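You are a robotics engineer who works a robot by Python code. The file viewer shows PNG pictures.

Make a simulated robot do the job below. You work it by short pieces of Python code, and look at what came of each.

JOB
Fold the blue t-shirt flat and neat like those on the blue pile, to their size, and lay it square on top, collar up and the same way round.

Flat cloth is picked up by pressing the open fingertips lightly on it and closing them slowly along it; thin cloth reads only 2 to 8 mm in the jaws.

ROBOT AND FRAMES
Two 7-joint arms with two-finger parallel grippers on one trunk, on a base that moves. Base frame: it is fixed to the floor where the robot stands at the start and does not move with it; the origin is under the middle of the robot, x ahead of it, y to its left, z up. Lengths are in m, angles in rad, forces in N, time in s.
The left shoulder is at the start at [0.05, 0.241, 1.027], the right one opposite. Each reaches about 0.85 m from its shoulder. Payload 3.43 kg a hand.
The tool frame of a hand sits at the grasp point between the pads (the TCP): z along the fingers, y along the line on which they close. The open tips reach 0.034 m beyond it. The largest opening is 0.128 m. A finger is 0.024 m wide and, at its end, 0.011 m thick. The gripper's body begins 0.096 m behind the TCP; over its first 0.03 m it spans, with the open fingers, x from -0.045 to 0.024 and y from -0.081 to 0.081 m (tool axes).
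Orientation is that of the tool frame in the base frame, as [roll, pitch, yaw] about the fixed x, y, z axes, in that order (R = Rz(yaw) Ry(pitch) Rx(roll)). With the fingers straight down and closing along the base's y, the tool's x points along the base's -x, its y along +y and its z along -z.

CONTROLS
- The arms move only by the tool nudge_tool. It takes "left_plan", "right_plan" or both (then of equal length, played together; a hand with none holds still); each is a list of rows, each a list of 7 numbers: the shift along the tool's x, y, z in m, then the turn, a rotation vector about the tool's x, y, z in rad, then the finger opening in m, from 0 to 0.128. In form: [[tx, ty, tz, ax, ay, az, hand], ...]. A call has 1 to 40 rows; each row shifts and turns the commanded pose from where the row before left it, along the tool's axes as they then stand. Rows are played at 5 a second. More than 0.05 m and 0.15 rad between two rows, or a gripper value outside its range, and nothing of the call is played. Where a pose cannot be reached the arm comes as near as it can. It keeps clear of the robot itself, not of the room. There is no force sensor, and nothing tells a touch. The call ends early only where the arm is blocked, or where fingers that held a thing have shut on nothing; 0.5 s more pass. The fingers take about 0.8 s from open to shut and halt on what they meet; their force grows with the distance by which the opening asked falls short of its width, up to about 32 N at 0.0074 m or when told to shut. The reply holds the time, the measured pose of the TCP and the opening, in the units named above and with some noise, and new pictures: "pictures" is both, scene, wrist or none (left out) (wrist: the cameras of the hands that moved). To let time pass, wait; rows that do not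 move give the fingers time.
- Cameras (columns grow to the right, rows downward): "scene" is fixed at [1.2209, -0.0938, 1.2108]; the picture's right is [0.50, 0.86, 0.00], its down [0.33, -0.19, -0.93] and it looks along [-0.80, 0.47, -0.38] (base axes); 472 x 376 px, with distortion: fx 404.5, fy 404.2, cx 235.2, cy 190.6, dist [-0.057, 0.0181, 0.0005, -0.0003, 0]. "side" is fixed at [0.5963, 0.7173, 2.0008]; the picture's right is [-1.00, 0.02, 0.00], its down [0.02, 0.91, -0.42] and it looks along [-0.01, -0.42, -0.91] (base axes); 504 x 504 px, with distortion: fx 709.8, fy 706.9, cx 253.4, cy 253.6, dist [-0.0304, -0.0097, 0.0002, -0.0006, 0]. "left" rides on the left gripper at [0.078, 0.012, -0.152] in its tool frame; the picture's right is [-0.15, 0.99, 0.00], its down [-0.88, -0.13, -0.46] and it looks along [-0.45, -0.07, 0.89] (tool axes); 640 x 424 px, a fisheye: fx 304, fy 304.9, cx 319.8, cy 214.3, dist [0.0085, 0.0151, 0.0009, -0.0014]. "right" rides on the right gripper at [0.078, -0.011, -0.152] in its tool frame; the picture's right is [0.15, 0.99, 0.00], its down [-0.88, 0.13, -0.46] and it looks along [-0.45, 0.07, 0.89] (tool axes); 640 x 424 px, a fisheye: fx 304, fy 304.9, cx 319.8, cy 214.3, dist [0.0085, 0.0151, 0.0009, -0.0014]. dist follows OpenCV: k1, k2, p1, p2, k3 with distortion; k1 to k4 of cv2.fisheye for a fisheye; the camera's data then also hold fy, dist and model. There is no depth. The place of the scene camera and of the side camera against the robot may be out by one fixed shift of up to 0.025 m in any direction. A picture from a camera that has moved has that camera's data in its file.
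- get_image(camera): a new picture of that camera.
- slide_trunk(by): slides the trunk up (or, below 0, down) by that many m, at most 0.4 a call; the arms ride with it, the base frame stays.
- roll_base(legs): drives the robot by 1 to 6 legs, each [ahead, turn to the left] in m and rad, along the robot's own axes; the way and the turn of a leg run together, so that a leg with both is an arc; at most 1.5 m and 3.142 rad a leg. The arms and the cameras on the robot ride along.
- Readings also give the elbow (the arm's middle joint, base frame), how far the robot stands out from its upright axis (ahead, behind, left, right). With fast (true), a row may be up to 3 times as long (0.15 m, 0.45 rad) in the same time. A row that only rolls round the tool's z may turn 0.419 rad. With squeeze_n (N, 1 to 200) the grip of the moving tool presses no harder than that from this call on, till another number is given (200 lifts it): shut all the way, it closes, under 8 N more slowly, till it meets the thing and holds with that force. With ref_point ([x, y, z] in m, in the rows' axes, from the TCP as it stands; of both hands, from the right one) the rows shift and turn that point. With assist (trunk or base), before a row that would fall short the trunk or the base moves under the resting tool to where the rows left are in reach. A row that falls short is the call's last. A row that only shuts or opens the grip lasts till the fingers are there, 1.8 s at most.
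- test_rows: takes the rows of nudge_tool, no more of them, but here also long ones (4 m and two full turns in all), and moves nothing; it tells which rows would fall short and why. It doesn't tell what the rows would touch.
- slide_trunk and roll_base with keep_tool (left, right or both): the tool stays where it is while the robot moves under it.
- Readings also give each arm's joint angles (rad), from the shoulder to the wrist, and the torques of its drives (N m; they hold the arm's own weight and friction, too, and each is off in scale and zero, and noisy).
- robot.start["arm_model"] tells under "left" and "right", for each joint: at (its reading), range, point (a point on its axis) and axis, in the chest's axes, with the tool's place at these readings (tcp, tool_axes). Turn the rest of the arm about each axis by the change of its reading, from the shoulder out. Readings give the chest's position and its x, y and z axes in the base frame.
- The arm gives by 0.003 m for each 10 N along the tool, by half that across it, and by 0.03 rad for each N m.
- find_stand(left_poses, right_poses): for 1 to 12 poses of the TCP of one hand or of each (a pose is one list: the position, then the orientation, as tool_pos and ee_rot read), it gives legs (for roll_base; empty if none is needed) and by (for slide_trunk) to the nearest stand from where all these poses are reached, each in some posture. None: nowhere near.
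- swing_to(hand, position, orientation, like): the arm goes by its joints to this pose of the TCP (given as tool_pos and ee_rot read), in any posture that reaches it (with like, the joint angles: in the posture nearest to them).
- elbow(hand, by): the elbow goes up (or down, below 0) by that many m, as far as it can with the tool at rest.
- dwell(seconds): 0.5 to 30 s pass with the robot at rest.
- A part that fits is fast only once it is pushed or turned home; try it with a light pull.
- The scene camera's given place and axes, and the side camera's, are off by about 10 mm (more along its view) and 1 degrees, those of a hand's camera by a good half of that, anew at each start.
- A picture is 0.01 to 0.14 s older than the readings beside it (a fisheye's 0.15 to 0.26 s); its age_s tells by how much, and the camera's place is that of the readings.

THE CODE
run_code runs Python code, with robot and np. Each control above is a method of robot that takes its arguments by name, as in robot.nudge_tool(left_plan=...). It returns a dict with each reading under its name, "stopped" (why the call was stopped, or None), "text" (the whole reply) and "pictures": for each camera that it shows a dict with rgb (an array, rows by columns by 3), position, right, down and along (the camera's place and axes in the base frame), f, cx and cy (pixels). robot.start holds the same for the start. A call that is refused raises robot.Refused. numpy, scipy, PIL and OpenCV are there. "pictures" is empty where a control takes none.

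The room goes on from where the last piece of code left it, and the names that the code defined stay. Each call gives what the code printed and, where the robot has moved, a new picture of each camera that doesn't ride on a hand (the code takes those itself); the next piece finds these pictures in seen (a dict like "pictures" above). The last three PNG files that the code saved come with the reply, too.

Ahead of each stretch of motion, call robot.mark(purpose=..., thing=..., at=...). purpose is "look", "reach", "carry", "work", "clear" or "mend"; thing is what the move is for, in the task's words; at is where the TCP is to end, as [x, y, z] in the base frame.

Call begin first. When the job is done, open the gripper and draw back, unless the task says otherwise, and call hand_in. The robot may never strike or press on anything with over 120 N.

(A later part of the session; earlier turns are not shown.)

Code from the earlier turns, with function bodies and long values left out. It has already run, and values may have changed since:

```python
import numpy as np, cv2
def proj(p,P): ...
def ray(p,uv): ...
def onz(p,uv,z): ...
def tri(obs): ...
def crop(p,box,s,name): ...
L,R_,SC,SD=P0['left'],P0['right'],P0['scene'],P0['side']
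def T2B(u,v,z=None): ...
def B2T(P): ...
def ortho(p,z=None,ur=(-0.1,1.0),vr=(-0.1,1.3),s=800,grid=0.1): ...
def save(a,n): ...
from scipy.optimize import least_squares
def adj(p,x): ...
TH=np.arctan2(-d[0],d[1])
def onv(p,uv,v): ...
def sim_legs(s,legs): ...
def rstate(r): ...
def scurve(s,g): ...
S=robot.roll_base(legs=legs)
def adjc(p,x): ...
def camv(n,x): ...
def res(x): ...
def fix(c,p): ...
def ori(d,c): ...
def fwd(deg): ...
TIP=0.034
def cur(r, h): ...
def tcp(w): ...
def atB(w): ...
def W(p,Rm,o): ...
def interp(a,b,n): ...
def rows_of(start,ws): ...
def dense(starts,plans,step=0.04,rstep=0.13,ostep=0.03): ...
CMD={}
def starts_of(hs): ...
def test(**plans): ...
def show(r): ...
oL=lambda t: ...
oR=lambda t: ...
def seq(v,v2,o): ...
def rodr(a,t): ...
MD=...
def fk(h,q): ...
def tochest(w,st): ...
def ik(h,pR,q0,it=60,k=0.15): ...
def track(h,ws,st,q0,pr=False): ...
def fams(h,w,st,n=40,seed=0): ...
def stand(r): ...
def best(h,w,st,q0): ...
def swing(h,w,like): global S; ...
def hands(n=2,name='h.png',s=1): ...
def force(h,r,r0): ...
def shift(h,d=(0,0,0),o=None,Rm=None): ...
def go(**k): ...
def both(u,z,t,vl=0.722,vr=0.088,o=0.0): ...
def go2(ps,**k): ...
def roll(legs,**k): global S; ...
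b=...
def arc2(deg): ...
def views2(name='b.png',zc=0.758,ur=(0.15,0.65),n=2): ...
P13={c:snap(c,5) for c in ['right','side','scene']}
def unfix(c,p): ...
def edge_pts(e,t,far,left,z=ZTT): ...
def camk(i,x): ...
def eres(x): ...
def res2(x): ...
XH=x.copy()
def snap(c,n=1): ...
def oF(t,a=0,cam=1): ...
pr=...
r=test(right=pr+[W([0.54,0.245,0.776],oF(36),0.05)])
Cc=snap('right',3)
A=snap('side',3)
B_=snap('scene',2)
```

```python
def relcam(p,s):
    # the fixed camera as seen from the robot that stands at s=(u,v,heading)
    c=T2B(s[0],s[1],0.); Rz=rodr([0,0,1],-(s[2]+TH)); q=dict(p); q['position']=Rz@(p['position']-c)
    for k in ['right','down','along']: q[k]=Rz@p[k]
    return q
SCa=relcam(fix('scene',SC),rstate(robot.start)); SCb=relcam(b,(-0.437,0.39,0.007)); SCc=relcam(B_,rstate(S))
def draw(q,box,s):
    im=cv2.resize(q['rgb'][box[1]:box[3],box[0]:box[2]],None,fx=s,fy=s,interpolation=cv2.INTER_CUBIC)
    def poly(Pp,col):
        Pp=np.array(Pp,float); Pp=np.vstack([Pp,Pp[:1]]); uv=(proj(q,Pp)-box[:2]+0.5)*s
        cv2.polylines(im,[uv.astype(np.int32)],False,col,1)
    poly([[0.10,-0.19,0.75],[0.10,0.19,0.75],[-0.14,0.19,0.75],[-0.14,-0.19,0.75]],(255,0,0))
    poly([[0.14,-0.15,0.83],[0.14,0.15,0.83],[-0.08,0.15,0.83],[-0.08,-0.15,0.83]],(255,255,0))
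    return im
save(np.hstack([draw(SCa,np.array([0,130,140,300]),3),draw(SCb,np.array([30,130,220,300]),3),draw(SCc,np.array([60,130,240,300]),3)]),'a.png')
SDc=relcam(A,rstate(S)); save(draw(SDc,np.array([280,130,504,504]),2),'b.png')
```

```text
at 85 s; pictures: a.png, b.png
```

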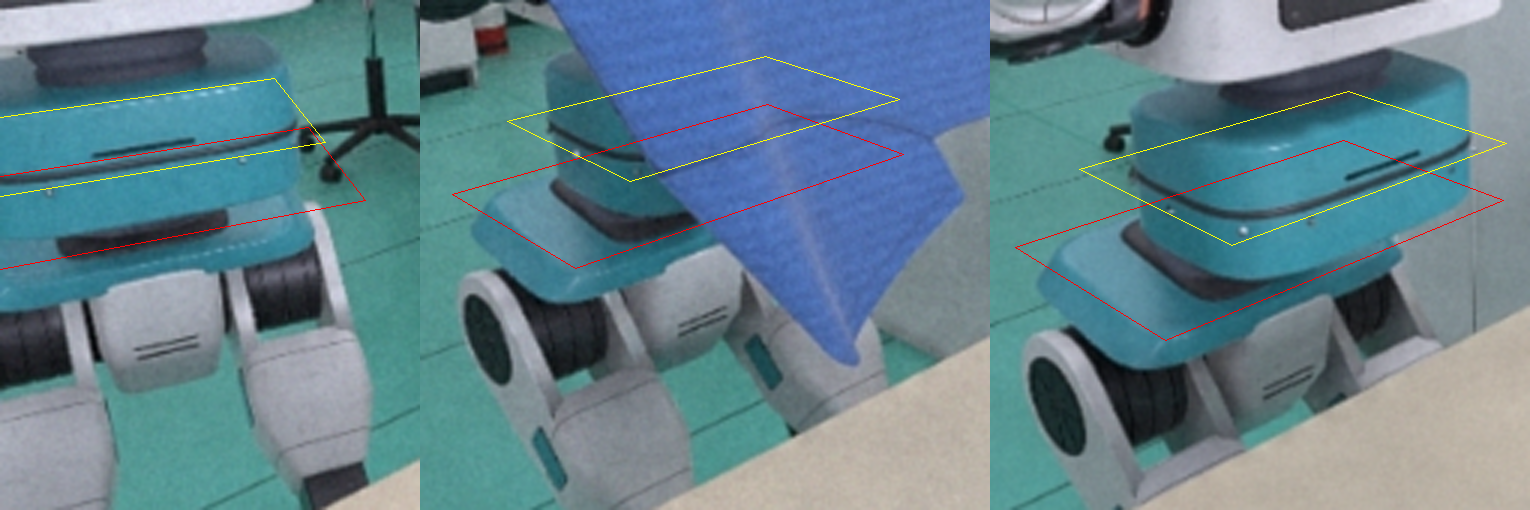

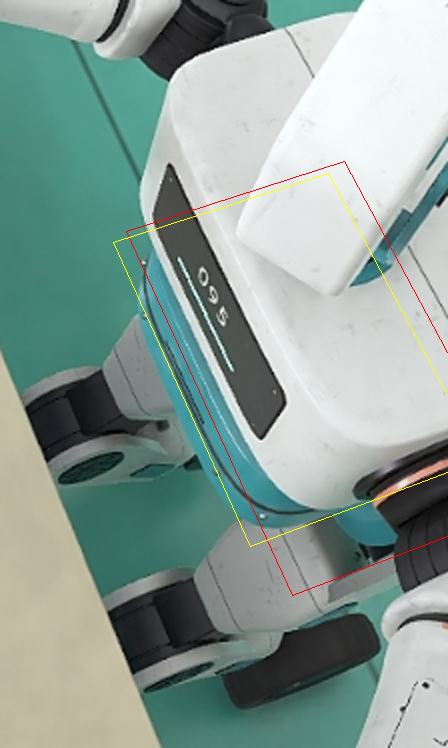

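```python
def spheres(h,q):
    p,Rm,J,P=fk(h,q); out=[]
    for t in np.linspace(0,1,6): out.append((P[1]+(P[3]-P[1])*t,0.052))
    for t in np.linspace(0,1,8): out.append((P[3]+(P[5]-P[3])*t,0.045))
    out.append((P[5],0.058)); out.append((P[3],0.06))
    for z in [-0.2,-0.17]: out.append((p+Rm@[0,0,z],0.046))
    for y in [-0.06,-0.03,0,0.03,0.06]:
        for z in [-0.115,-0.14]: out.append((p+Rm@[0,y,z],0.03))
    out.append((p+Rm@[-0.025,0,-0.125],0.028)); out.append((p+Rm@[0.085,0.012 if h=='left' else -0.011,-0.165],0.028))
    for z in [-0.07,-0.04,-0.01,0.02]: out.append((p+Rm@[0,0,z],0.02))
    return np.array([o[0] for o in out]),np.array([o[1] for o in out])
def clear(ql,qr):
    a_,ra=spheres('left',ql); b_,rb=spheres('right',qr)
    return (np.linalg.norm(a_[:,None]-b_[None],axis=2)-ra[:,None]-rb[None]).min()
def evalp(ps,s,ql,qr,pr=True):
    for wl_,wr_ in ps:
        ql,el,ml,_=ik('left',tochest(wl_,s),ql,it=40,k=0.1); qr,er,mr,_=ik('right',tochest(wr_,s),qr,it=40,k=0.1)
        if pr: print('   L',wl_[0].round(2),'e%.3f m%.2f q4 %.2f q7 %.2f'%(el,ml,ql[3],ql[6]),'| R e%.3f m%.2f q4 %.2f q7 %.2f'%(er,mr,qr[3],qr[6]),'| clear %.3f'%clear(ql,qr))
    return ql,qr
qLf=np.array([1.7,0.5,-1.8,0.9,1.6,-1.1,-2.6]); qRf=np.array([1.7,0.1,-1.8,0.9,-1.6,1.1,0.8])
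def h2(tl,tr,ar,vtop,vend,cl=1,al=0):
    return [(W([0.515,0.705,0.755],oF(tl,al,cl),0),W([0.345,0.705,0.755],oF(tr,ar),0)),
    (W([0.515,vtop,1.05],oF(tl+8,al,cl),0),W([0.345,vtop,1.05],oF(tr+8,ar),0)),
    (W([0.515,(vtop+vend)/2,0.92],oF(tl+4,al/2,cl),0),W([0.345,(vtop+vend)/2,0.92],oF(tr,ar/2),0)),
    (W([0.515,vend,0.77],oF(tl+4,0,cl),0),W([0.345,vend,0.77],oF(tr-5,0),0)),
    (W([0.535,vend-0.04,0.76],oF(tl+8,0,cl),0),W([0.325,vend-0.04,0.76],oF(28,0),0))]
for s,ps in [((-0.18,0.387,0,1.027),h2(28,42,33,0.72,0.38)),((-0.17,0.387,0.12,1.027),h2(28,40,25,0.72,0.38)),((-0.19,0.60,-0.25,1.027),h2(20,32,0,0.76,0.43)),((-0.18,0.56,-0.12,1.027),h2(24,32,10,0.76,0.43)),((-0.19,0.66,-0.35,1.027),h2(20,30,0,0.80,0.47))]:
    print(s); evalp(ps,np.array(s),qLf,qRf)
```

```text
(-0.18, 0.387, 0, 1.027)
   L [0.52 0.7  0.76] e0.000 m0.42 q4 1.21 q7 -2.59 | R e0.078 m0.00 q4 0.92 q7 1.08 | clear 0.018
   L [0.52 0.72 1.05] e0.000 m0.22 q4 1.03 q7 -2.78 | R e0.095 m0.00 q4 0.78 q7 0.88 | clear 0.030
   L [0.52 0.55 0.92] e0.000 m0.67 q4 1.22 q7 -2.33 | R e0.000 m0.29 q4 1.50 q7 1.43 | clear 0.001
   L [0.52 0.38 0.77] e0.000 m0.41 q4 0.95 q7 -2.07 | R e0.000 m0.62 q4 1.88 q7 1.81 | clear -0.013
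   L [0.54 0.34 0.76] e0.000 m0.24 q4 0.72 q7 -2.10 | R e0.000 m0.59 q4 1.92 q7 1.65 | clear -0.027
(-0.17, 0.387, 0.12, 1.027)
   L [0.52 0.7  0.76] e0.000 m0.36 q4 1.08 q7 -2.65 | R e0.031 m0.00 q4 0.98 q7 1.31 | clear 0.002
   L [0.52 0.72 1.05] e0.000 m0.17 q4 0.90 q7 -2.84 | R e0.066 m0.00 q4 0.79 q7 1.05 | clear -0.006
   L [0.52 0.55 0.92] e0.000 m0.61 q4 1.10 q7 -2.40 | R e0.000 m0.38 q4 1.58 q7 1.56 | clear -0.013
   L [0.52 0.38 0.77] e0.000 m0.21 q4 0.78 q7 -2.18 | R e0.000 m0.51 q4 2.00 q7 1.87 | clear -0.023
   L [0.54 0.34 0.76] e0.001 m0.00 q4 0.45 q7 -2.26 | R e0.000 m0.44 q4 2.07 q7 1.75 | clear -0.033
(-0.19, 0.6, -0.25, 1.027)
   L [0.52 0.7  0.76] e0.000 m0.78 q4 1.25 q7 -2.22 | R e0.011 m0.00 q4 1.13 q7 1.41 | clear 0.016
   L [0.52 0.76 1.05] e0.000 m0.40 q4 1.10 q7 -2.47 | R e0.135 m0.00 q4 0.72 q7 1.12 | clear 0.022
   L [0.52 0.6  0.92] e0.000 m0.55 q4 1.00 q7 -2.21 | R e0.000 m0.34 q4 1.44 q7 1.29 | clear -0.004
   L [0.52 0.43 0.77] e0.016 m0.00 q4 0.03 q7 -2.40 | R e0.000 m0.74 q4 1.71 q7 1.18 | clear -0.023
   L [0.54 0.39 0.76] e0.062 m0.00 q4 0.03 q7 -2.32 | R e0.000 m0.68 q4 1.84 q7 1.17 | clear 0.014
(-0.18, 0.56, -0.12, 1.027)
   L [0.52 0.7  0.76] e0.000 m0.77 q4 1.27 q7 -2.23 | R e0.000 m0.09 q4 1.26 q7 1.40 | clear 0.003
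   L [0.52 0.76 1.05] e0.000 m0.49 q4 1.13 q7 -2.51 | R e0.067 m0.00 q4 0.80 q7 1.07 | clear -0.005
   L [0.52 0.6  0.92] e0.000 m0.61 q4 1.07 q7 -2.20 | R e0.000 m0.42 q4 1.54 q7 1.35 | clear -0.015
   L [0.52 0.43 0.77] e0.000 m0.01 q4 0.25 q7 -2.30 | R e0.000 m0.66 q4 1.85 q7 1.37 | clear -0.035
   L [0.54 0.39 0.76] e0.074 m0.08 q4 0.33 q7 -2.16 | R e0.000 m0.53 q4 1.99 q7 1.36 | clear 0.015
(-0.19, 0.66, -0.35, 1.027)
   L [0.52 0.7  0.76] e0.000 m0.75 q4 1.30 q7 -2.09 | R e0.000 m0.05 q4 1.21 q7 1.33 | clear 0.018
   L [0.52 0.8  1.05] e0.000 m0.37 q4 1.21 q7 -2.39 | R e0.161 m0.00 q4 0.68 q7 1.04 | clear 0.031
   L [0.52 0.64 0.92] e0.000 m0.53 q4 1.11 q7 -2.12 | R e0.000 m0.27 q4 1.34 q7 1.16 | clear -0.002
   L [0.52 0.47 0.77] e0.002 m0.10 q4 0.13 q7 -2.31 | R e0.000 m0.68 q4 1.57 q7 1.03 | clear -0.024
   L [0.54 0.43 0.76] e0.032 m0.00 q4 0.03 q7 -2.29 | R e0.000 m0.78 q4 1.73 q7 1.06 | clear -0.009
at 85 s; pictures: none, as the robot has not moved
```

```python
def world(h,q,s):
    p,Rm,J,P=fk(h,q); Rz=rodr([0,0,1],s[2]); Rw=Rz@Rm
    return Rz@p+[s[0],s[1],s[3]]+TIP*Rw[:,2],Rw
def key_res(ql,qr,s,tl,tr,camr,wy,caml=1):
    r=[]
    for h,q,t,cam in [('left',ql,tl,caml),('right',qr,tr,camr)]:
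        p,Rw=world(h,q,s); lo,hi=MD[h]['rng'].T; lo=lo.copy(); lo[3]=0.45
        r+=list((p-t)*300)
        r.append(Rw[2,1]*(60 if wy>3 else 6))       # closing line level
        r+=list((Rw[:,1]-np.array([0,-cam,0]))[:2]*wy)  # closing line along v
        r.append(np.arccos(np.clip(-Rw[2,2],-1,1))**2*1.2)
        r+=list(np.maximum(0,0.15-np.minimum(q-lo,hi-q))*30)
    r.append(max(0,0.035-clear(ql,qr))*150)
    return r
def ulim(hd): return -(0.03+0.14*np.cos(hd)+0.115*abs(np.sin(hd))+0.035*np.sin(hd)**2)
def optim(keys_,camr,s0,free=(0,1,2,3),pr=True,qr0=None):
    qr0=(qRf.copy() if camr==1 else np.array([1.7,0.1,-1.8,1.4,1.6,-1.1,1.2])) if qr0 is None else qr0
    x0=[np.array(s0)[list(free)]]
    for tl,tr,wy in keys_:
        x0+= [ik('left',tochest(W(tl,oF(25),0),np.array(s0)),qLf)[0],ik('right',tochest(W(tr,oF(35,0,camr),0),np.array(s0)),qr0)[0]]
    x0=np.concatenate(x0); nf=len(free)
    def getS(x): s=np.array(s0,float); s[list(free)]=x[:nf]; return s
    def f(x):
        s=getS(x); r=[max(0,s[0]-ulim(s[2]))*400,(s[3]-1.027)*4,max(0,s[3]-1.22)*200,max(0,1.0-s[3])*200]
        for i,(tl,tr,wy) in enumerate(keys_): r+=key_res(x[nf+14*i:nf+14*i+7],x[nf+14*i+7:nf+14*i+14],s,np.array(tl),np.array(tr),camr,wy)
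        return np.array(r)
    from scipy.sparse import lil_matrix
    n=len(f(x0)); per=(n-4)//len(keys_); sp=lil_matrix((n,len(x0))); sp[:,:nf]=1
    for i in range(len(keys_)): sp[4+per*i:4+per*(i+1),nf+14*i:nf+14*i+14]=1
    from scipy.optimize._numdiff import approx_derivative,group_columns
    gr=group_columns(sp)
    sol=least_squares(f,x0,jac=lambda x:approx_derivative(f,x,method='2-point',sparsity=(sp,gr)).toarray(),max_nfev=50)
    x=sol.x; s=getS(x); print('cam',camr,'cost %.2f'%sol.cost,'stand',s.round(3))
    out=[]
    for i,(tl,tr,wy) in enumerate(keys_):
        ql,qr=x[nf+14*i:nf+14*i+7],x[nf+14*i+7:nf+14*i+14]; t=''
        for h,q,tt,cam in [('left',ql,tl,1),('right',qr,tr,camr)]:
            p,Rw=world(h,q,s); az=np.degrees(np.arctan2(cam*Rw[0,1],-cam*Rw[1,1]))
            t+=' %s e%.3f tilt %2.0f az %3.0f roll %3.0f q%s'%(h[0],np.linalg.norm(p-tt),np.degrees(np.arccos(-Rw[2,2])),az,np.degrees(np.arcsin(Rw[2,1])),q.round(1))
        if pr: print(t,'clear %.3f'%clear(ql,qr))
        out.append((ql,qr))
    return s,out
import time; t0=time.time()
K=[([0.52,0.705,0.755],[0.34,0.705,0.755],5),([0.52,0.73,1.05],[0.34,0.73,1.05],2),([0.52,0.38,0.77],[0.34,0.38,0.77],2.5)]
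for camr in [1,-1]: optim(K,camr,(-0.19,0.58,-0.1,1.03))
K4=[([0.535,0.35,0.76],[0.325,0.35,0.76],8)]
for camr in [1,-1]: optim(K4,camr,(-0.19,0.4,-0.3,1.03))
print(time.time()-t0)
```

```text
cam 1 cost 1.63 stand [-0.192  0.618 -0.209  1.017]
 l e0.000 tilt 18 az  -0 roll   0 q[ 1.6  0.5 -1.7  1.1  1.4 -1.3 -2.3] r e0.000 tilt 37 az   3 roll  -0 q[ 1.6 -0.3 -1.7  1.4 -2.2  1.3  1.5] clear 0.035
 l e0.000 tilt 29 az -13 roll   3 q[ 2.1  0.5 -1.6  0.9  1.7 -1.5 -2.7] r e0.000 tilt 39 az  13 roll  -2 q[ 2.2 -0.2 -1.5  1.1 -1.5  1.3  1. ] clear 0.035
 l e0.000 tilt 42 az -21 roll   4 q[ 1.6 -0.2 -1.9  0.6  1.3 -0.8 -2.2] r e0.000 tilt 44 az   2 roll  -1 q[ 1.6  0.8 -1.8  2.1 -2.4  1.   1.3] clear 0.035
cam -1 cost 1.21 stand [-0.186  0.597 -0.151  1.054]
 l e0.000 tilt 16 az   0 roll   0 q[ 1.5  0.4 -1.7  1.   1.4 -1.3 -2.4] r e0.000 tilt 33 az   3 roll   0 q[ 1.3 -0.3 -1.6  1.3  0.8 -1.5  1.4] clear 0.064
 l e0.000 tilt 31 az  -9 roll   2 q[ 2.2  0.5 -1.9  1.1  1.8 -1.3 -2.6] r e0.000 tilt 38 az  12 roll   1 q[ 2.2 -0.2 -1.6  1.2  1.6 -1.3  1.1] clear 0.035
 l e0.000 tilt 43 az -18 roll   3 q[ 1.4 -0.3 -1.7  0.6  1.  -0.9 -2.2] r e0.000 tilt 36 az   2 roll   1 q[ 1.5  0.8 -1.8  2.   0.9 -1.1  1.3] clear 0.035
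cam 1 cost 0.05 stand [-0.208  0.38  -0.381  1.04 ]
 l e0.000 tilt 16 az  -0 roll   0 q[ 1.6  0.3 -1.7  0.8  1.5 -1.3 -2.3] r e0.000 tilt 28 az   0 roll  -0 q[ 1.6 -0.2 -1.8  1.4 -1.9  1.2  1.3] clear 0.035
cam -1 cost 0.02 stand [-0.193  0.343 -0.212  1.029]
 l e0.000 tilt 19 az  -0 roll   0 q[ 1.6  0.2 -1.6  0.8  1.4 -1.3 -2.3] r e0.000 tilt 20 az   0 roll   0 q[ 1.6 -0.1 -1.7  1.4  1.3 -1.4  1.3] clear 0.035
3.673631191253662
at 85 s; pictures: none, as the robot has not moved
```

```python
K=[([0.52,0.705,0.755],[0.34,0.705,0.755],5),([0.52,0.88,1.05],[0.34,0.88,1.05],1.5),([0.52,0.54,0.77],[0.34,0.54,0.77],2.5)]
K4=[([0.535,0.50,0.76],[0.325,0.50,0.76],8)]
for camr in [1,-1]:
    s,o=optim(K,camr,(-0.19,0.7,-0.1,1.03))
    s,o=optim(K+K4,camr,(-0.19,0.7,-0.1,1.03))
    for vr_ in [0.62,0.70]:
        optim(K4,camr,(-0.19,vr_,-0.4,1.03),free=(0,2,3))
```

```text
cam 1 cost 1.19 stand [-0.186  0.696 -0.147  1.028]
 l e0.000 tilt 19 az  -1 roll   0 q[ 1.6  0.1 -1.7  0.8  1.4 -1.3 -2.3] r e0.000 tilt 38 az   1 roll  -0 q[ 1.7  0.  -1.9  1.7 -2.2  1.3  1.7] clear 0.035
 l e0.000 tilt 25 az -10 roll   1 q[ 2.1  0.5 -1.6  0.8  1.6 -1.6 -2.8] r e0.000 tilt 43 az  27 roll  -2 q[ 2.2 -0.3 -1.5  1.1 -1.5  1.2  0.9] clear 0.035
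 l e0.000 tilt 33 az -11 roll   3 q[ 1.6 -0.2 -1.8  0.6  1.4 -1.  -2.3] r e0.000 tilt 43 az   3 roll  -1 q[ 1.6  0.6 -1.8  2.1 -2.4  1.2  1.5] clear 0.035
cam 1 cost 2.01 stand [-0.182  0.628 -0.111  1.043]
 l e0.000 tilt 15 az  -0 roll   0 q[ 1.6  0.2 -1.8  0.8  1.6 -1.2 -2.4] r e0.000 tilt 37 az   0 roll  -0 q[ 1.6 -0.2 -1.9  1.5 -2.1  1.3  1.7] clear 0.035
 l e0.000 tilt 21 az  -1 roll   0 q[ 2.1  0.5 -1.6  0.7  1.6 -1.6 -2.8] r e0.000 tilt 51 az  40 roll  -2 q[ 2.1 -0.3 -1.6  1.2 -1.6  0.9  0.9] clear 0.035
 l e0.000 tilt 25 az  -6 roll   2 q[ 1.6 -0.1 -1.8  0.6  1.5 -1.1 -2.3] r e0.000 tilt 38 az   3 roll  -1 q[ 1.6  0.4 -1.8  2.  -2.3  1.3  1.6] clear 0.035
 l e0.000 tilt 39 az  -2 roll   0 q[ 1.5 -0.3 -1.9  0.6  1.2 -1.  -2. ] r e0.000 tilt 49 az   1 roll  -0 q[ 1.5  0.5 -1.9  2.2 -2.7  1.4  1.7] clear 0.035
cam 1 cost 0.05 stand [-0.216  0.62  -0.506  1.038]
 l e0.000 tilt 18 az  -0 roll   0 q[ 1.6  0.3 -1.6  0.6  1.4 -1.3 -2.3] r e0.000 tilt 28 az   0 roll  -0 q[ 1.6 -0.1 -1.8  1.3 -1.9  1.1  1.1] clear 0.035
cam 1 cost 0.07 stand [-0.224  0.7   -0.664  1.034]
 l e0.000 tilt 21 az  -0 roll   0 q[ 1.6  0.3 -1.7  0.6  1.3 -1.3 -2.1] r e0.000 tilt 30 az  -0 roll  -0 q[ 1.6 -0.1 -1.7  1.2 -1.8  1.   0.8] clear 0.035
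cam -1 cost 0.76 stand [-0.18   0.68  -0.09   1.059]
 l e0.000 tilt 20 az  -0 roll   0 q[ 1.5  0.1 -1.7  0.8  1.3 -1.2 -2.3] r e0.000 tilt 26 az   0 roll   0 q[ 1.6  0.  -1.8  1.5  1.1 -1.3  1.5] clear 0.035
 l e0.000 tilt 25 az  -6 roll   1 q[ 2.1  0.5 -1.7  0.9  1.7 -1.5 -2.7] r e0.000 tilt 41 az  26 roll   1 q[ 2.1 -0.3 -1.6  1.2  1.6 -1.2  1. ] clear 0.035
 l e0.000 tilt 35 az  -8 roll   2 q[ 1.5 -0.3 -1.8  0.6  1.3 -1.  -2.1] r e0.000 tilt 32 az   1 roll   0 q[ 1.6  0.6 -1.8  2.   0.9 -1.3  1.4] clear 0.035
cam -1 cost 1.42 stand [-0.18   0.624 -0.089  1.039]
 l e0.000 tilt 18 az  -0 roll   0 q[ 1.6  0.3 -1.6  0.9  1.4 -1.3 -2.4] r e0.000 tilt 27 az   0 roll   0 q[ 1.6 -0.1 -1.7  1.4  1.1 -1.4  1.5] clear 0.035
 l e0.000 tilt 24 az  -1 roll   0 q[ 2.1  0.5 -1.7  0.8  1.6 -1.6 -2.8] r e0.000 tilt 50 az  40 roll   2 q[ 2.1 -0.3 -1.6  1.2  1.5 -1.   0.8] clear 0.035
 l e0.000 tilt 27 az  -2 roll   1 q[ 1.6 -0.2 -1.8  0.6  1.4 -1.1 -2.2] r e0.000 tilt 28 az   1 roll   0 q[ 1.6  0.4 -1.7  1.8  1.1 -1.3  1.4] clear 0.035
 l e0.000 tilt 40 az  -2 roll   0 q[ 1.5 -0.3 -1.8  0.6  1.1 -1.  -2. ] r e0.000 tilt 34 az   0 roll   0 q[ 1.6  0.6 -1.7  2.   0.9 -1.4  1.5] clear 0.035
cam -1 cost 0.01 stand [-0.214  0.62  -0.466  1.028]
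 l e0.000 tilt 20 az  -0 roll   0 q[ 1.6  0.2 -1.6  0.6  1.3 -1.3 -2.2] r e0.000 tilt 16 az  -0 roll   0 q[ 1.6 -0.1 -1.6  1.1  1.4 -1.3  0.8] clear 0.036
cam -1 cost 0.07 stand [-0.219  0.7   -0.545  1.029]
 l e0.000 tilt 29 az  -0 roll   0 q[ 1.6  0.1 -1.7  0.6  1.2 -1.2 -2. ] r e0.000 tilt 26 az  -0 roll   0 q[ 1.6  0.  -1.7  1.3  1.3 -1.2  0.8] clear 0.053
at 85 s; pictures: none, as the robot has not moved
```

```python
def xfer(w,sfrom,sto):
    # the pose that stands to the robot at sto as w does to the robot at sfrom
    Rz=rodr([0,0,1],sto[2]-sfrom[2]); p=Rz@(w[0]-[sfrom[0],sfrom[1],0])+[sto[0],sto[1],0]
    return (p,Rz@w[1],w[2])
G=np.array([-0.20,0.685,-0.21,1.027])
def pair(v,z,tl,tr,al=0,ar=0,o=0,ul=0.522,ur=0.345): return (W([ul,v,z],oF(tl,al),o),W([ur,v,z],oF(tr,ar),o))
H2=[pair(0.705,0.90,26,38,o=.044),pair(0.705,0.758,23,38,o=.044),pair(0.685,0.758,23,38),pair(0.76,0.90,24,40,-3,12),pair(0.85,1.05,28,45,-8,26),pair(0.76,1.0,28,42,-8,14),pair(0.65,0.90,32,42,-10,6),pair(0.53,0.775,38,44,-12,3),pair(0.50,0.79,42,45,-14,3,o=.05)]
evalp(H2,G,qLf,qRf)
st=stand(S)
r=test(left=[xfer(p[0],G,st) for p in H2],right=[xfer(p[1],G,st) for p in H2])
def plan_drive(s,g,x0,hmax=0.3,hmin=-1.0):
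    def f(x):
        lg=x.reshape(-1,2); p=sim_legs(s[:3],lg)
        return np.r_[(p[-1]-g[:3])*100,lg[:,0]*1.0,lg[:,1]*0.3,np.maximum(0,p[:,2].max()-hmax)*30,np.maximum(0,hmin-p[:,2].min())*30,np.maximum(0,p[:,0]-np.array([ulim(h_) for h_ in p[:,2]])-0.002).max()*100]
    x=least_squares(f,np.ravel(x0)).x.reshape(-1,2); p=sim_legs(s[:3],x); print(x.round(3),p[19::20].round(3)); return x
legs=plan_drive(st,G,[[-0.15,-0.9],[-0.25,0],[0.08,1.2],[0.28,-0.5]])
```

```text
L [0.52 0.7  0.9 ] e0.000 m0.63 q4 0.98 q7 -2.24 | R e0.000 m0.32 q4 1.51 q7 1.46 | clear 0.006
   L [0.52 0.7  0.76] e0.000 m0.71 q4 0.98 q7 -2.19 | R e0.000 m0.29 q4 1.53 q7 1.63 | clear 0.024
   L [0.52 0.68 0.76] e0.000 m0.65 q4 0.92 q7 -2.20 | R e0.000 m0.36 q4 1.59 q7 1.61 | clear 0.023
   L [0.52 0.76 0.9 ] e0.000 m0.57 q4 1.06 q7 -2.38 | R e0.000 m0.28 q4 1.47 q7 1.29 | clear 0.026
   L [0.52 0.85 1.05] e0.000 m0.28 q4 0.93 q7 -2.72 | R e0.000 m0.11 q4 1.09 q7 0.86 | clear 0.031
   L [0.52 0.76 1.  ] e0.000 m0.48 q4 0.98 q7 -2.53 | R e0.000 m0.30 q4 1.39 q7 1.14 | clear 0.026
   L [0.52 0.65 0.9 ] e0.000 m0.68 q4 1.06 q7 -2.28 | R e0.000 m0.56 q4 1.75 q7 1.42 | clear 0.026
   L [0.52 0.53 0.78] e0.000 m0.36 q4 0.80 q7 -2.12 | R e0.000 m0.48 q4 1.96 q7 1.51 | clear 0.011
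   L [0.52 0.5  0.79] e0.000 m0.31 q4 0.78 q7 -2.11 | R e0.000 m0.48 q4 2.00 q7 1.41 | clear 0.005
right hand would fall short: row 5 (row 5: the arm would meet the robot's body; short by 0.02 m and 0.035 rad; another posture of the arm reaches the last pose; with assist the robot looks for a place from which the rows are in reach)
[[-0.029 -1.001]
 [-0.37   0.   ]
 [ 0.008  1.044]
 [ 0.28  -0.254]] [[-0.285  0.4   -1.   ]
 [-0.485  0.712 -1.   ]
 [-0.478  0.708  0.044]
 [-0.2    0.685 -0.21 ]]
at 85 s; pictures: scene, side
```

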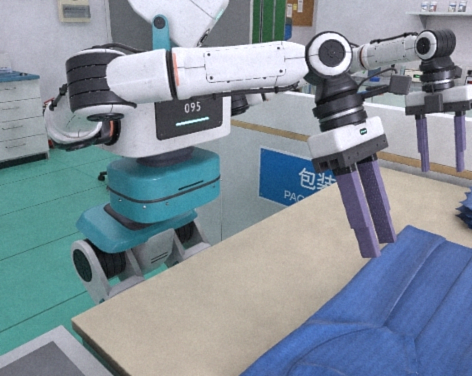

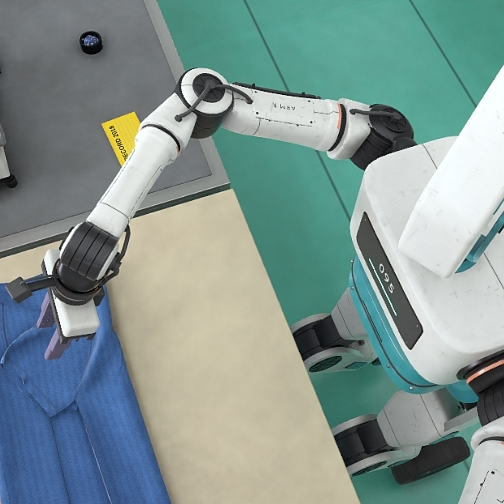

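```python
hv=pair(0.705,0.92,22,38,o=.044)
pl=[xfer(hv[0],G,st)]; pr=[xfer(hv[1],G,st)]
print(pl[0][0],pr[0][0])
r=test(left=pl,right=pr)
if 'every row' in r['text']:
    robot.mark(purpose='reach',thing='blue t-shirt',at=atB(pair(0.705,0.758,23,38)[0]))
    go(left=pl,right=pr)
    legs=plan_drive(stand(S),G,[[-0.15,-0.9],[-0.25,0],[0.08,1.2],[0.28,-0.5]])
    roll(legs)
    P14=hands(3)
    save(np.vstack([ortho(P14['left'],z=0.756,ur=(0.2,0.8),vr=(0.0,1.2),s=1000,grid=0.05),ortho(P14['right'],z=0.756,ur=(0.2,0.8),vr=(0.0,1.2),s=1000,grid=0.05)]),'b.png')
```

```text
[0.44090651 0.55798713 0.92      ] [0.26782934 0.52092918 0.92      ]
every row is in reach
t 87.6 stopped None base [-0.261  0.387  0.001] chest z 1.0271
left tip [0.4391 0.5574 0.9189] err mm [-1.8 -0.6 -1.1] dir [ 0.363  0.081 -0.928] open 0.0442 elbow [0.08 0.68 1.12] 
   q [1.906, 0.227, -1.777, 0.815, 1.623, -1.435, -2.358] tq [21.37, 0.24, 2.41, -2.27, -0.41, 0.6, 0.0]
right tip [0.2658 0.5218 0.9205] err mm [-2.1  0.9  0.5] dir [ 0.599  0.131 -0.79 ] open 0.0437 elbow [0.07 0.19 1.16] 
   q [2.044, -0.072, -1.721, 1.501, -1.74, 1.293, 1.435] tq [12.3, 3.77, 5.34, -2.93, -0.78, -0.05, -0.05]
[[-0.029 -1.001]
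 [-0.37   0.   ]
 [ 0.008  1.044]
 [ 0.28  -0.254]] [[-0.285  0.4   -1.   ]
 [-0.485  0.712 -1.   ]
 [-0.478  0.708  0.044]
 [-0.2    0.685 -0.21 ]]
t 96.9 stopped None base [-0.206  0.689 -0.238] chest z 1.027
left tip [0.5097 0.6931 0.9194] err mm [0. 0. 0.] dir [ 0.376 -0.009 -0.926] open 0.0442 elbow [0.19 0.9  1.12] 
   q [1.904, 0.237, -1.768, 0.829, 1.616, -1.431, -2.353] tq [20.51, 0.39, 2.79, -2.47, -0.32, 0.49, -0.05]
right tip [0.3332 0.6981 0.9207] err mm [0. 0. 0.] dir [ 0.615 -0.015 -0.789] open 0.0437 elbow [0.06 0.42 1.16] 
   q [2.044, -0.075, -1.721, 1.499, -1.744, 1.297, 1.438] tq [12.06, 2.96, 5.1, -3.04, -0.84, -0.05, -0.09]
at 97 s; pictures: scene, side, h.png, b.png
```

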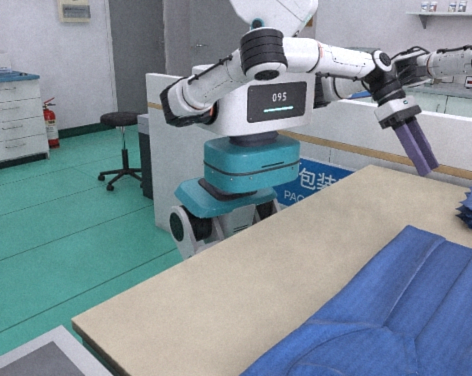

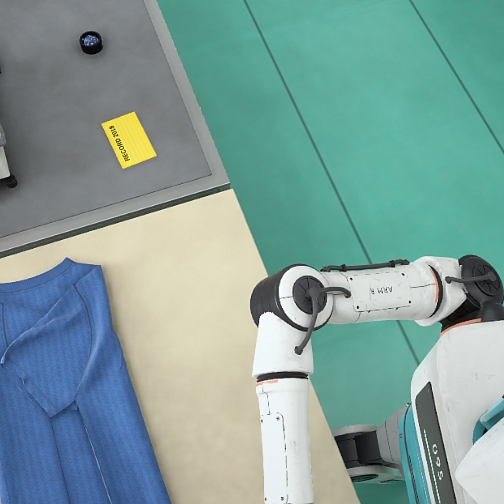

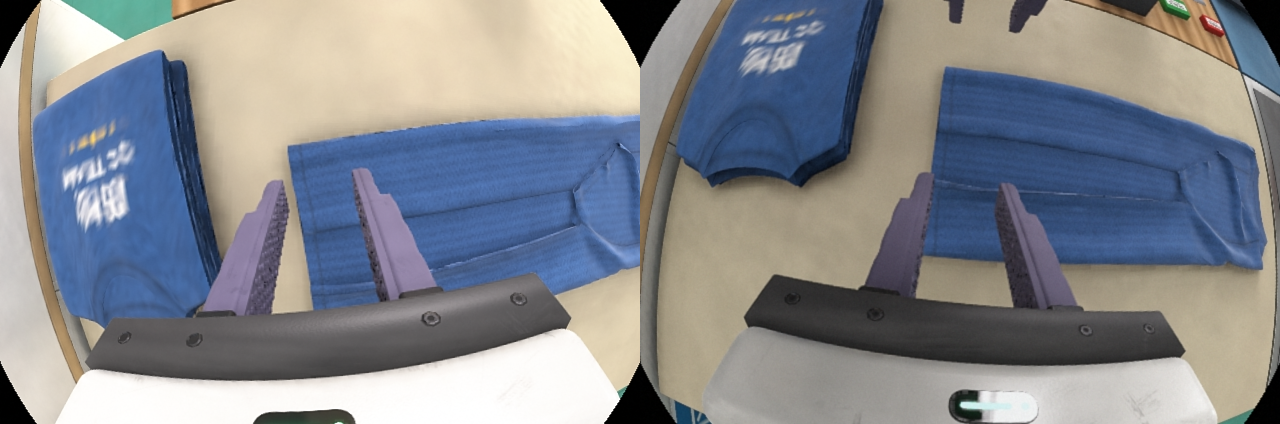

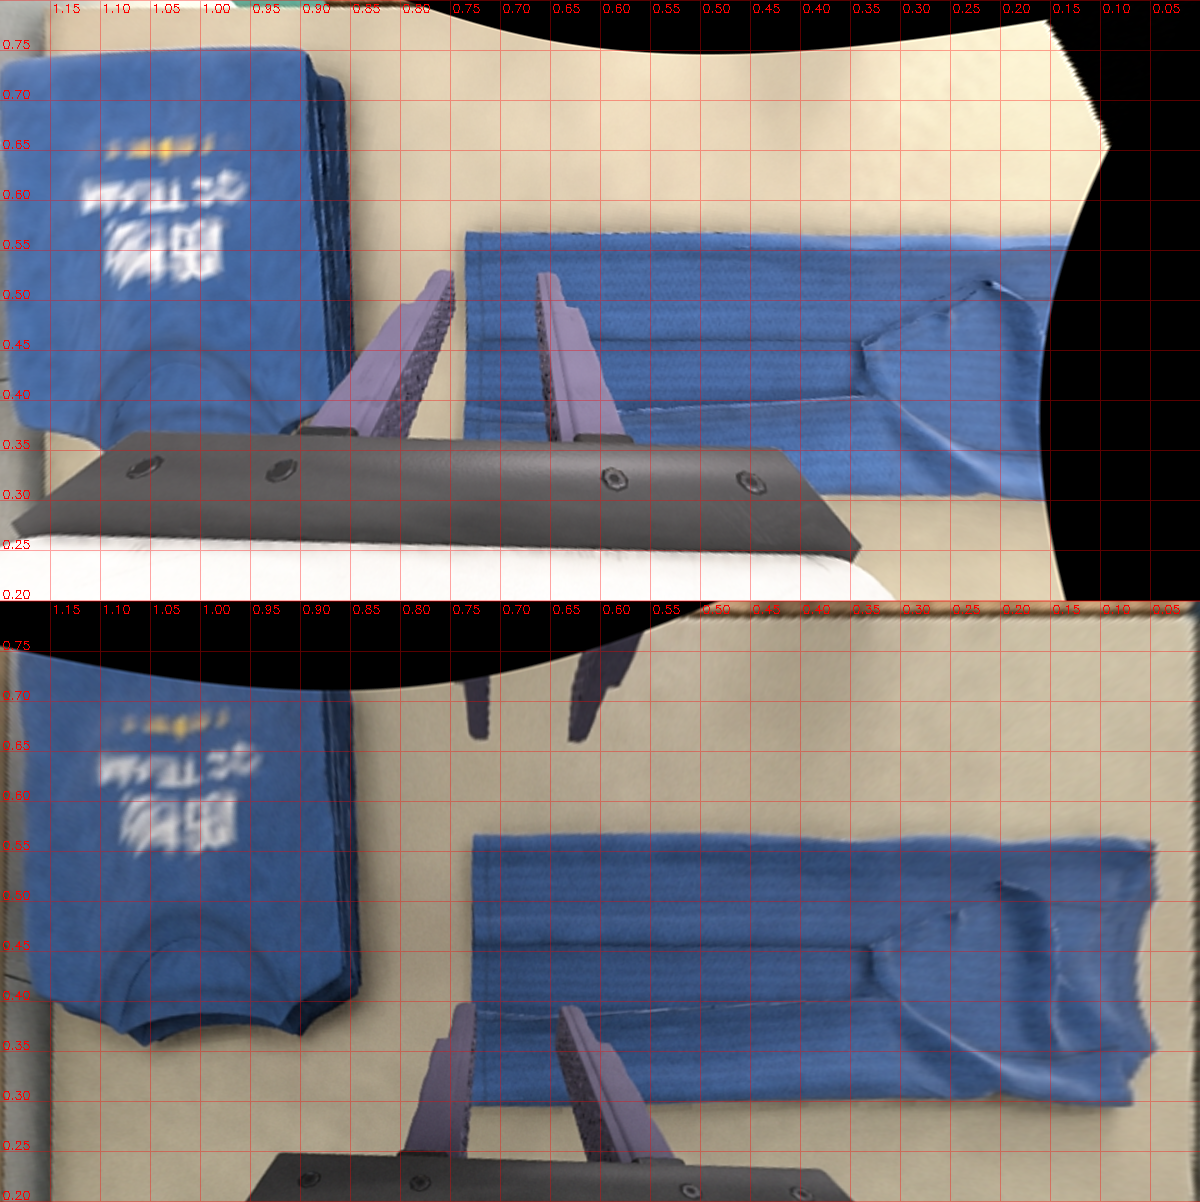

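```python
def ncc(a_,b_):
    a_=a_-a_.mean(); b_=b_-b_.mean(); return (a_*b_).sum()/np.sqrt((a_**2).sum()*(b_**2).sum())
for z in np.arange(0.78,0.815,0.005):
    a_=ortho(P14['left'],z=z,ur=(0.48,0.66),vr=(0.9,1.1),s=1000,grid=0)[...,0].astype(np.float32); b_=ortho(P14['right'],z=z,ur=(0.48,0.66),vr=(0.9,1.1),s=1000,grid=0)[...,0].astype(np.float32)
    print(round(z,3),round(float(ncc(a_,b_)),3),np.round(cv2.phaseCorrelate(cv2.GaussianBlur(a_,(0,0),2),cv2.GaussianBlur(b_,(0,0),2))[0],1))
save(np.hstack([ortho(P14[c],z=0.797,ur=(0.3,0.76),vr=(0.8,1.2),s=1700,grid=0.05) for c in ['left','right']]),'b.png')
```

```text
0.78 0.513 [-0.   0.1]
0.785 0.63 [-0.2 -0. ]
0.79 0.729 [-0.4 -0. ]
0.795 0.763 [-0.1  0.2]
0.8 0.721 [ 0.2 -0.2]
0.805 0.636 [ 0.  -0.1]
0.81 0.539 [-0.1  0.1]
at 97 s; pictures: b.png
```

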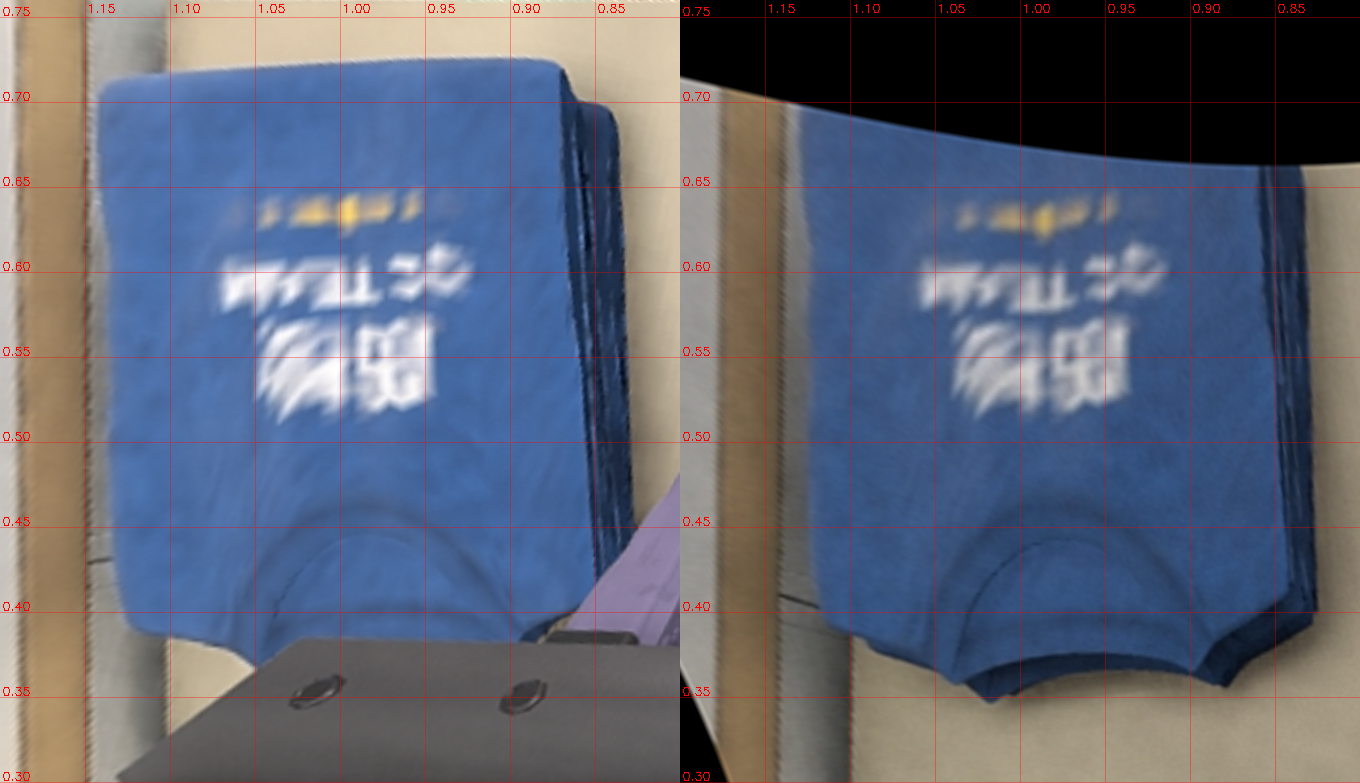

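```python
a1=pair(0.702,0.81,23,38,o=.044,ur=0.348); a2=pair(0.702,0.778,23,38,o=.044,ur=0.348)
go2([a1,a2],quiet=True); S0=S
P15=hands(2)
save(np.hstack([ortho(P15[c],z=0.756,ur=(0.25,0.62),vr=(0.58,0.82),s=2000,grid=0.05) for c in ['left','right']]),'b.png')
show(S)
```

```text
t 98.9 stopped None base [-0.211  0.689 -0.232] chest z 1.0273
left tip [0.5224 0.7012 0.7779] err mm [ 0.4 -0.8 -0.1] dir [ 0.392 -0.    -0.92 ] open 0.0442 elbow [0.21 0.91 1.06] 
   q [1.695, 0.293, -1.852, 0.944, 1.489, -1.189, -2.211] tq [21.73, -0.41, 3.05, -2.19, -0.33, 0.41, -0.05]
right tip [0.3491 0.7014 0.7791] err mm [ 1.1 -0.6  1.1] dir [ 0.614 -0.001 -0.789] open 0.0437 elbow [0.09 0.43 1.09] 
   q [1.808, -0.136, -1.929, 1.489, -2.002, 1.126, 1.59] tq [12.9, 1.9, 5.54, -2.36, -0.72, 0.05, -0.12]
at 99 s; pictures: scene, side, h.png, b.png
```

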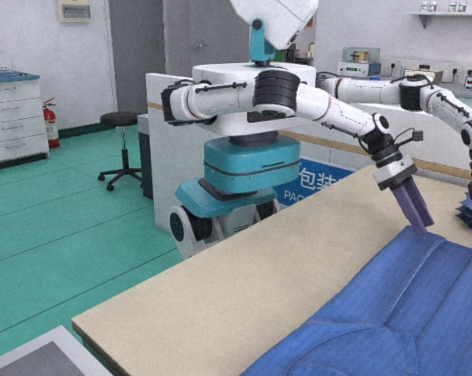

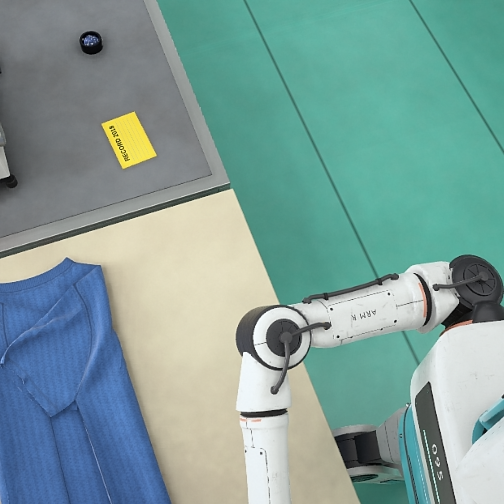

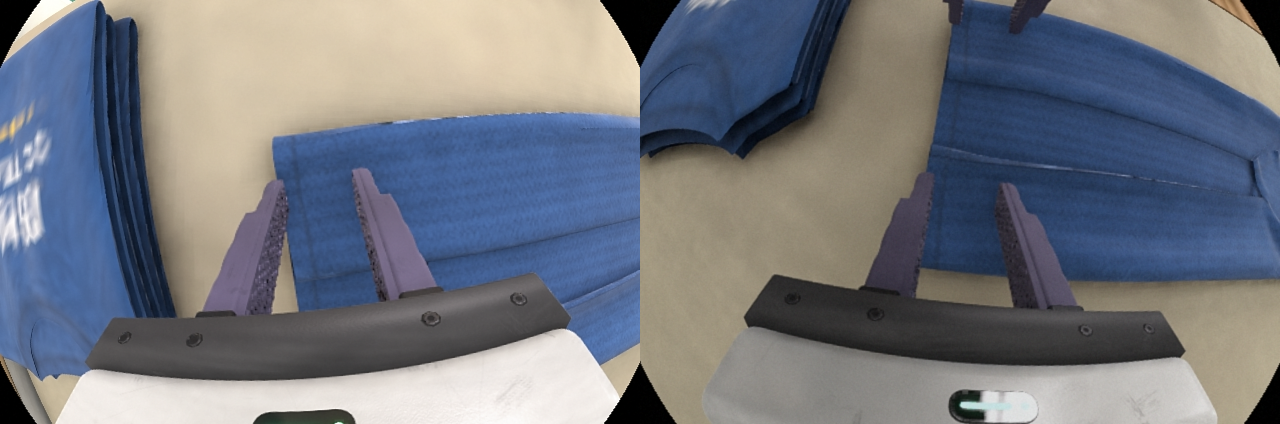

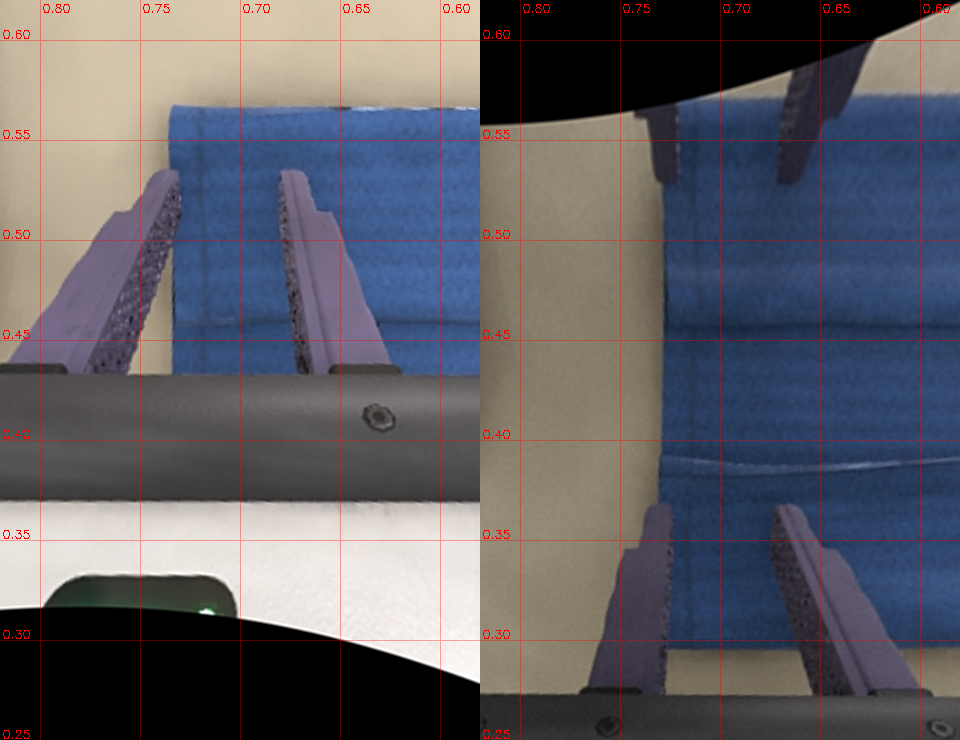

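```python
go(step=0.008,left=[W([0.522,0.700,0.7555],oF(23),.044)],right=[W([0.348,0.699,0.7570],oF(38),.044)])
for h in CMD: print(h,force(h,S,S0).round(1))
```

```text
t 99.9 stopped None base [-0.211  0.689 -0.232] chest z 1.0275
left tip [0.5223 0.6997 0.7589] err mm [ 0.3 -0.3  3.4] dir [ 0.396 -0.    -0.918] open 0.0442 elbow [0.21 0.91 1.05] 
   q [1.658, 0.286, -1.855, 0.937, 1.464, -1.161, -2.197] tq [17.43, -0.33, 2.43, -0.91, 0.05, 0.31, 0.04]
right tip [0.3486 0.699  0.7603] err mm [0.6 0.  3.3] dir [ 0.619  0.    -0.786] open 0.0437 elbow [0.09 0.43 1.08] 
   q [1.772, -0.138, -1.958, 1.491, -2.049, 1.108, 1.621] tq [10.47, 1.28, 3.75, -1.09, -0.23, 0.02, -0.09]
left [0.5 0.6 6.1]
right [1.1 0.6 4.9]
at 100 s; pictures: scene, side
```

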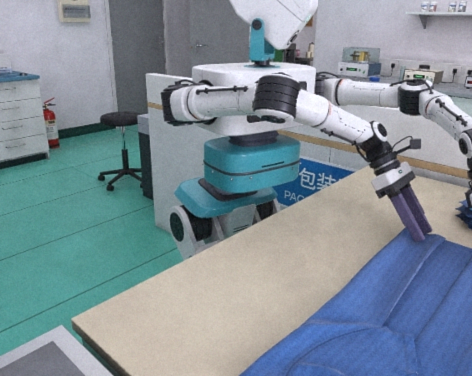

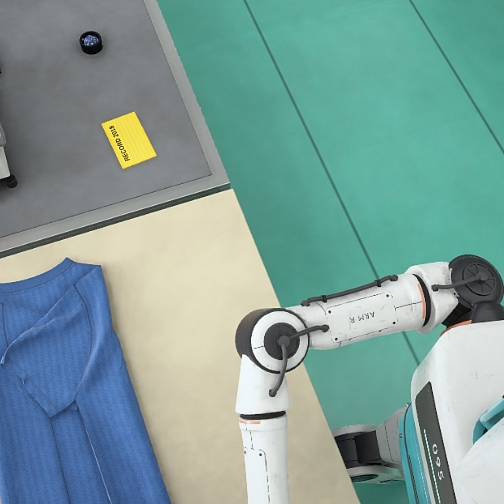

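```python
go(ostep=0.004,left=[shift('left',(0,-0.018,0),o=0.0)]*2,right=[shift('right',(0,-0.018,0),o=0.0)]*2)
P16=hands(2)
H2=[pair(0.70,0.80,23,38,ur=0.347),pair(0.76,0.91,24,40,-2,12,ur=0.347),pair(0.83,1.05,27,50,-5,30,ur=0.347)]
evalp(H2,stand(S),np.array(S['left_joint angles']),np.array(S['right_joint angles']))
r=test(left=[p[0] for p in H2],right=[p[1] for p in H2])
```

```text
t 102.4 stopped None base [-0.211  0.689 -0.232] chest z 1.0271
left tip [0.523  0.6831 0.7589] err mm [1.  1.1 3.4] dir [ 0.39   0.002 -0.921] open 0.0051 elbow [0.21 0.89 1.04] 
   q [1.646, 0.225, -1.841, 0.862, 1.471, -1.175, -2.211] tq [18.02, -1.16, 2.58, -1.49, 0.1, 0.46, -0.15]
right tip [0.3488 0.681  0.7605] err mm [ 0.8 -0.   3.5] dir [ 0.615  0.004 -0.788] open 0.0072 elbow [0.09 0.42 1.09] 
   q [1.792, -0.086, -1.976, 1.539, -2.049, 1.082, 1.621] tq [11.48, 1.29, 3.99, -1.7, -0.24, 0.34, -0.15]
   L [0.52 0.7  0.8 ] e0.000 m0.69 q4 0.91 q7 -2.25 | R e0.000 m0.30 q4 1.49 q7 1.53 | clear 0.018
   L [0.52 0.76 0.91] e0.000 m0.58 q4 0.99 q7 -2.39 | R e0.000 m0.25 q4 1.40 q7 1.22 | clear 0.021
   L [0.52 0.83 1.05] e0.000 m0.32 q4 0.82 q7 -2.68 | R e0.000 m0.23 q4 1.25 q7 0.84 | clear 0.044
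every row is in reach
at 102 s; pictures: scene, side, h.png
```

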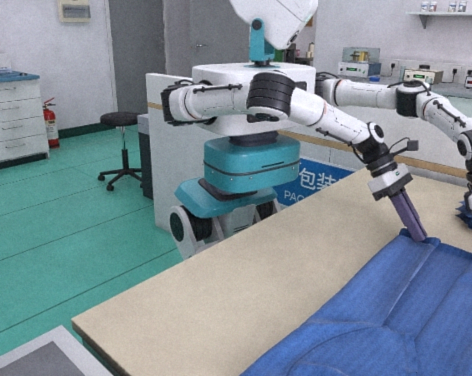

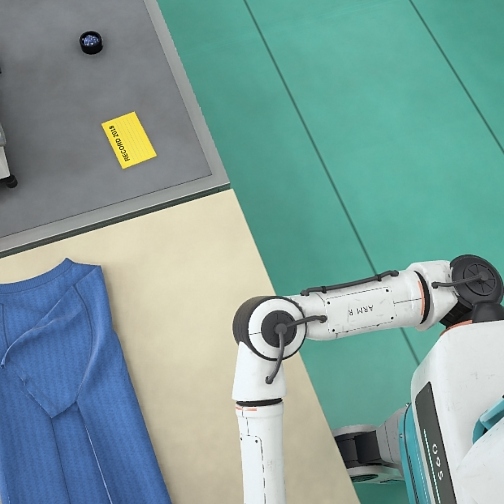

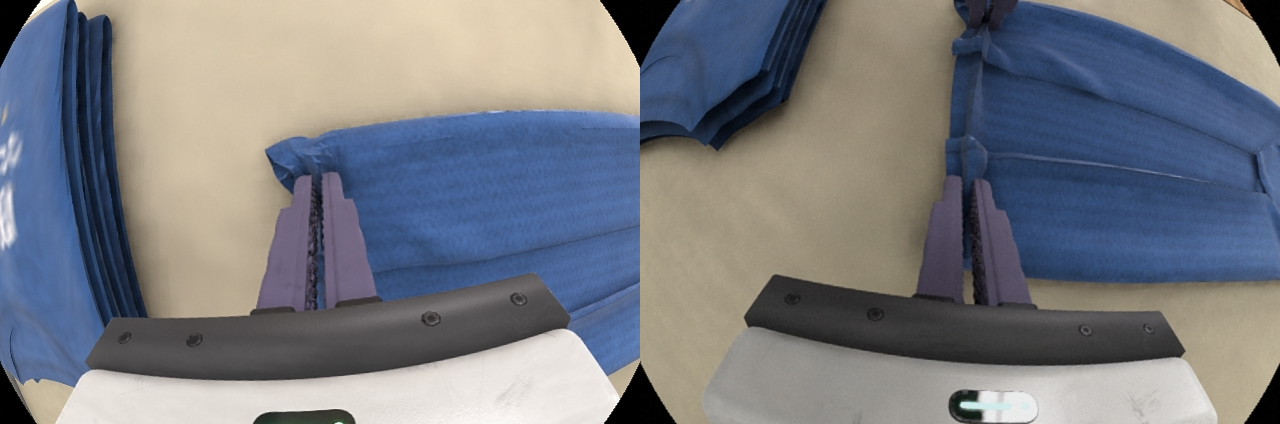

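```python
P16=hands(5)
crop(P16['left'],(240,110,400,260),6,'a.png'); crop(P16['right'],(280,0,420,200),5,'b.png')
```

```text
at 102 s; pictures: h.png, a.png, b.png
```

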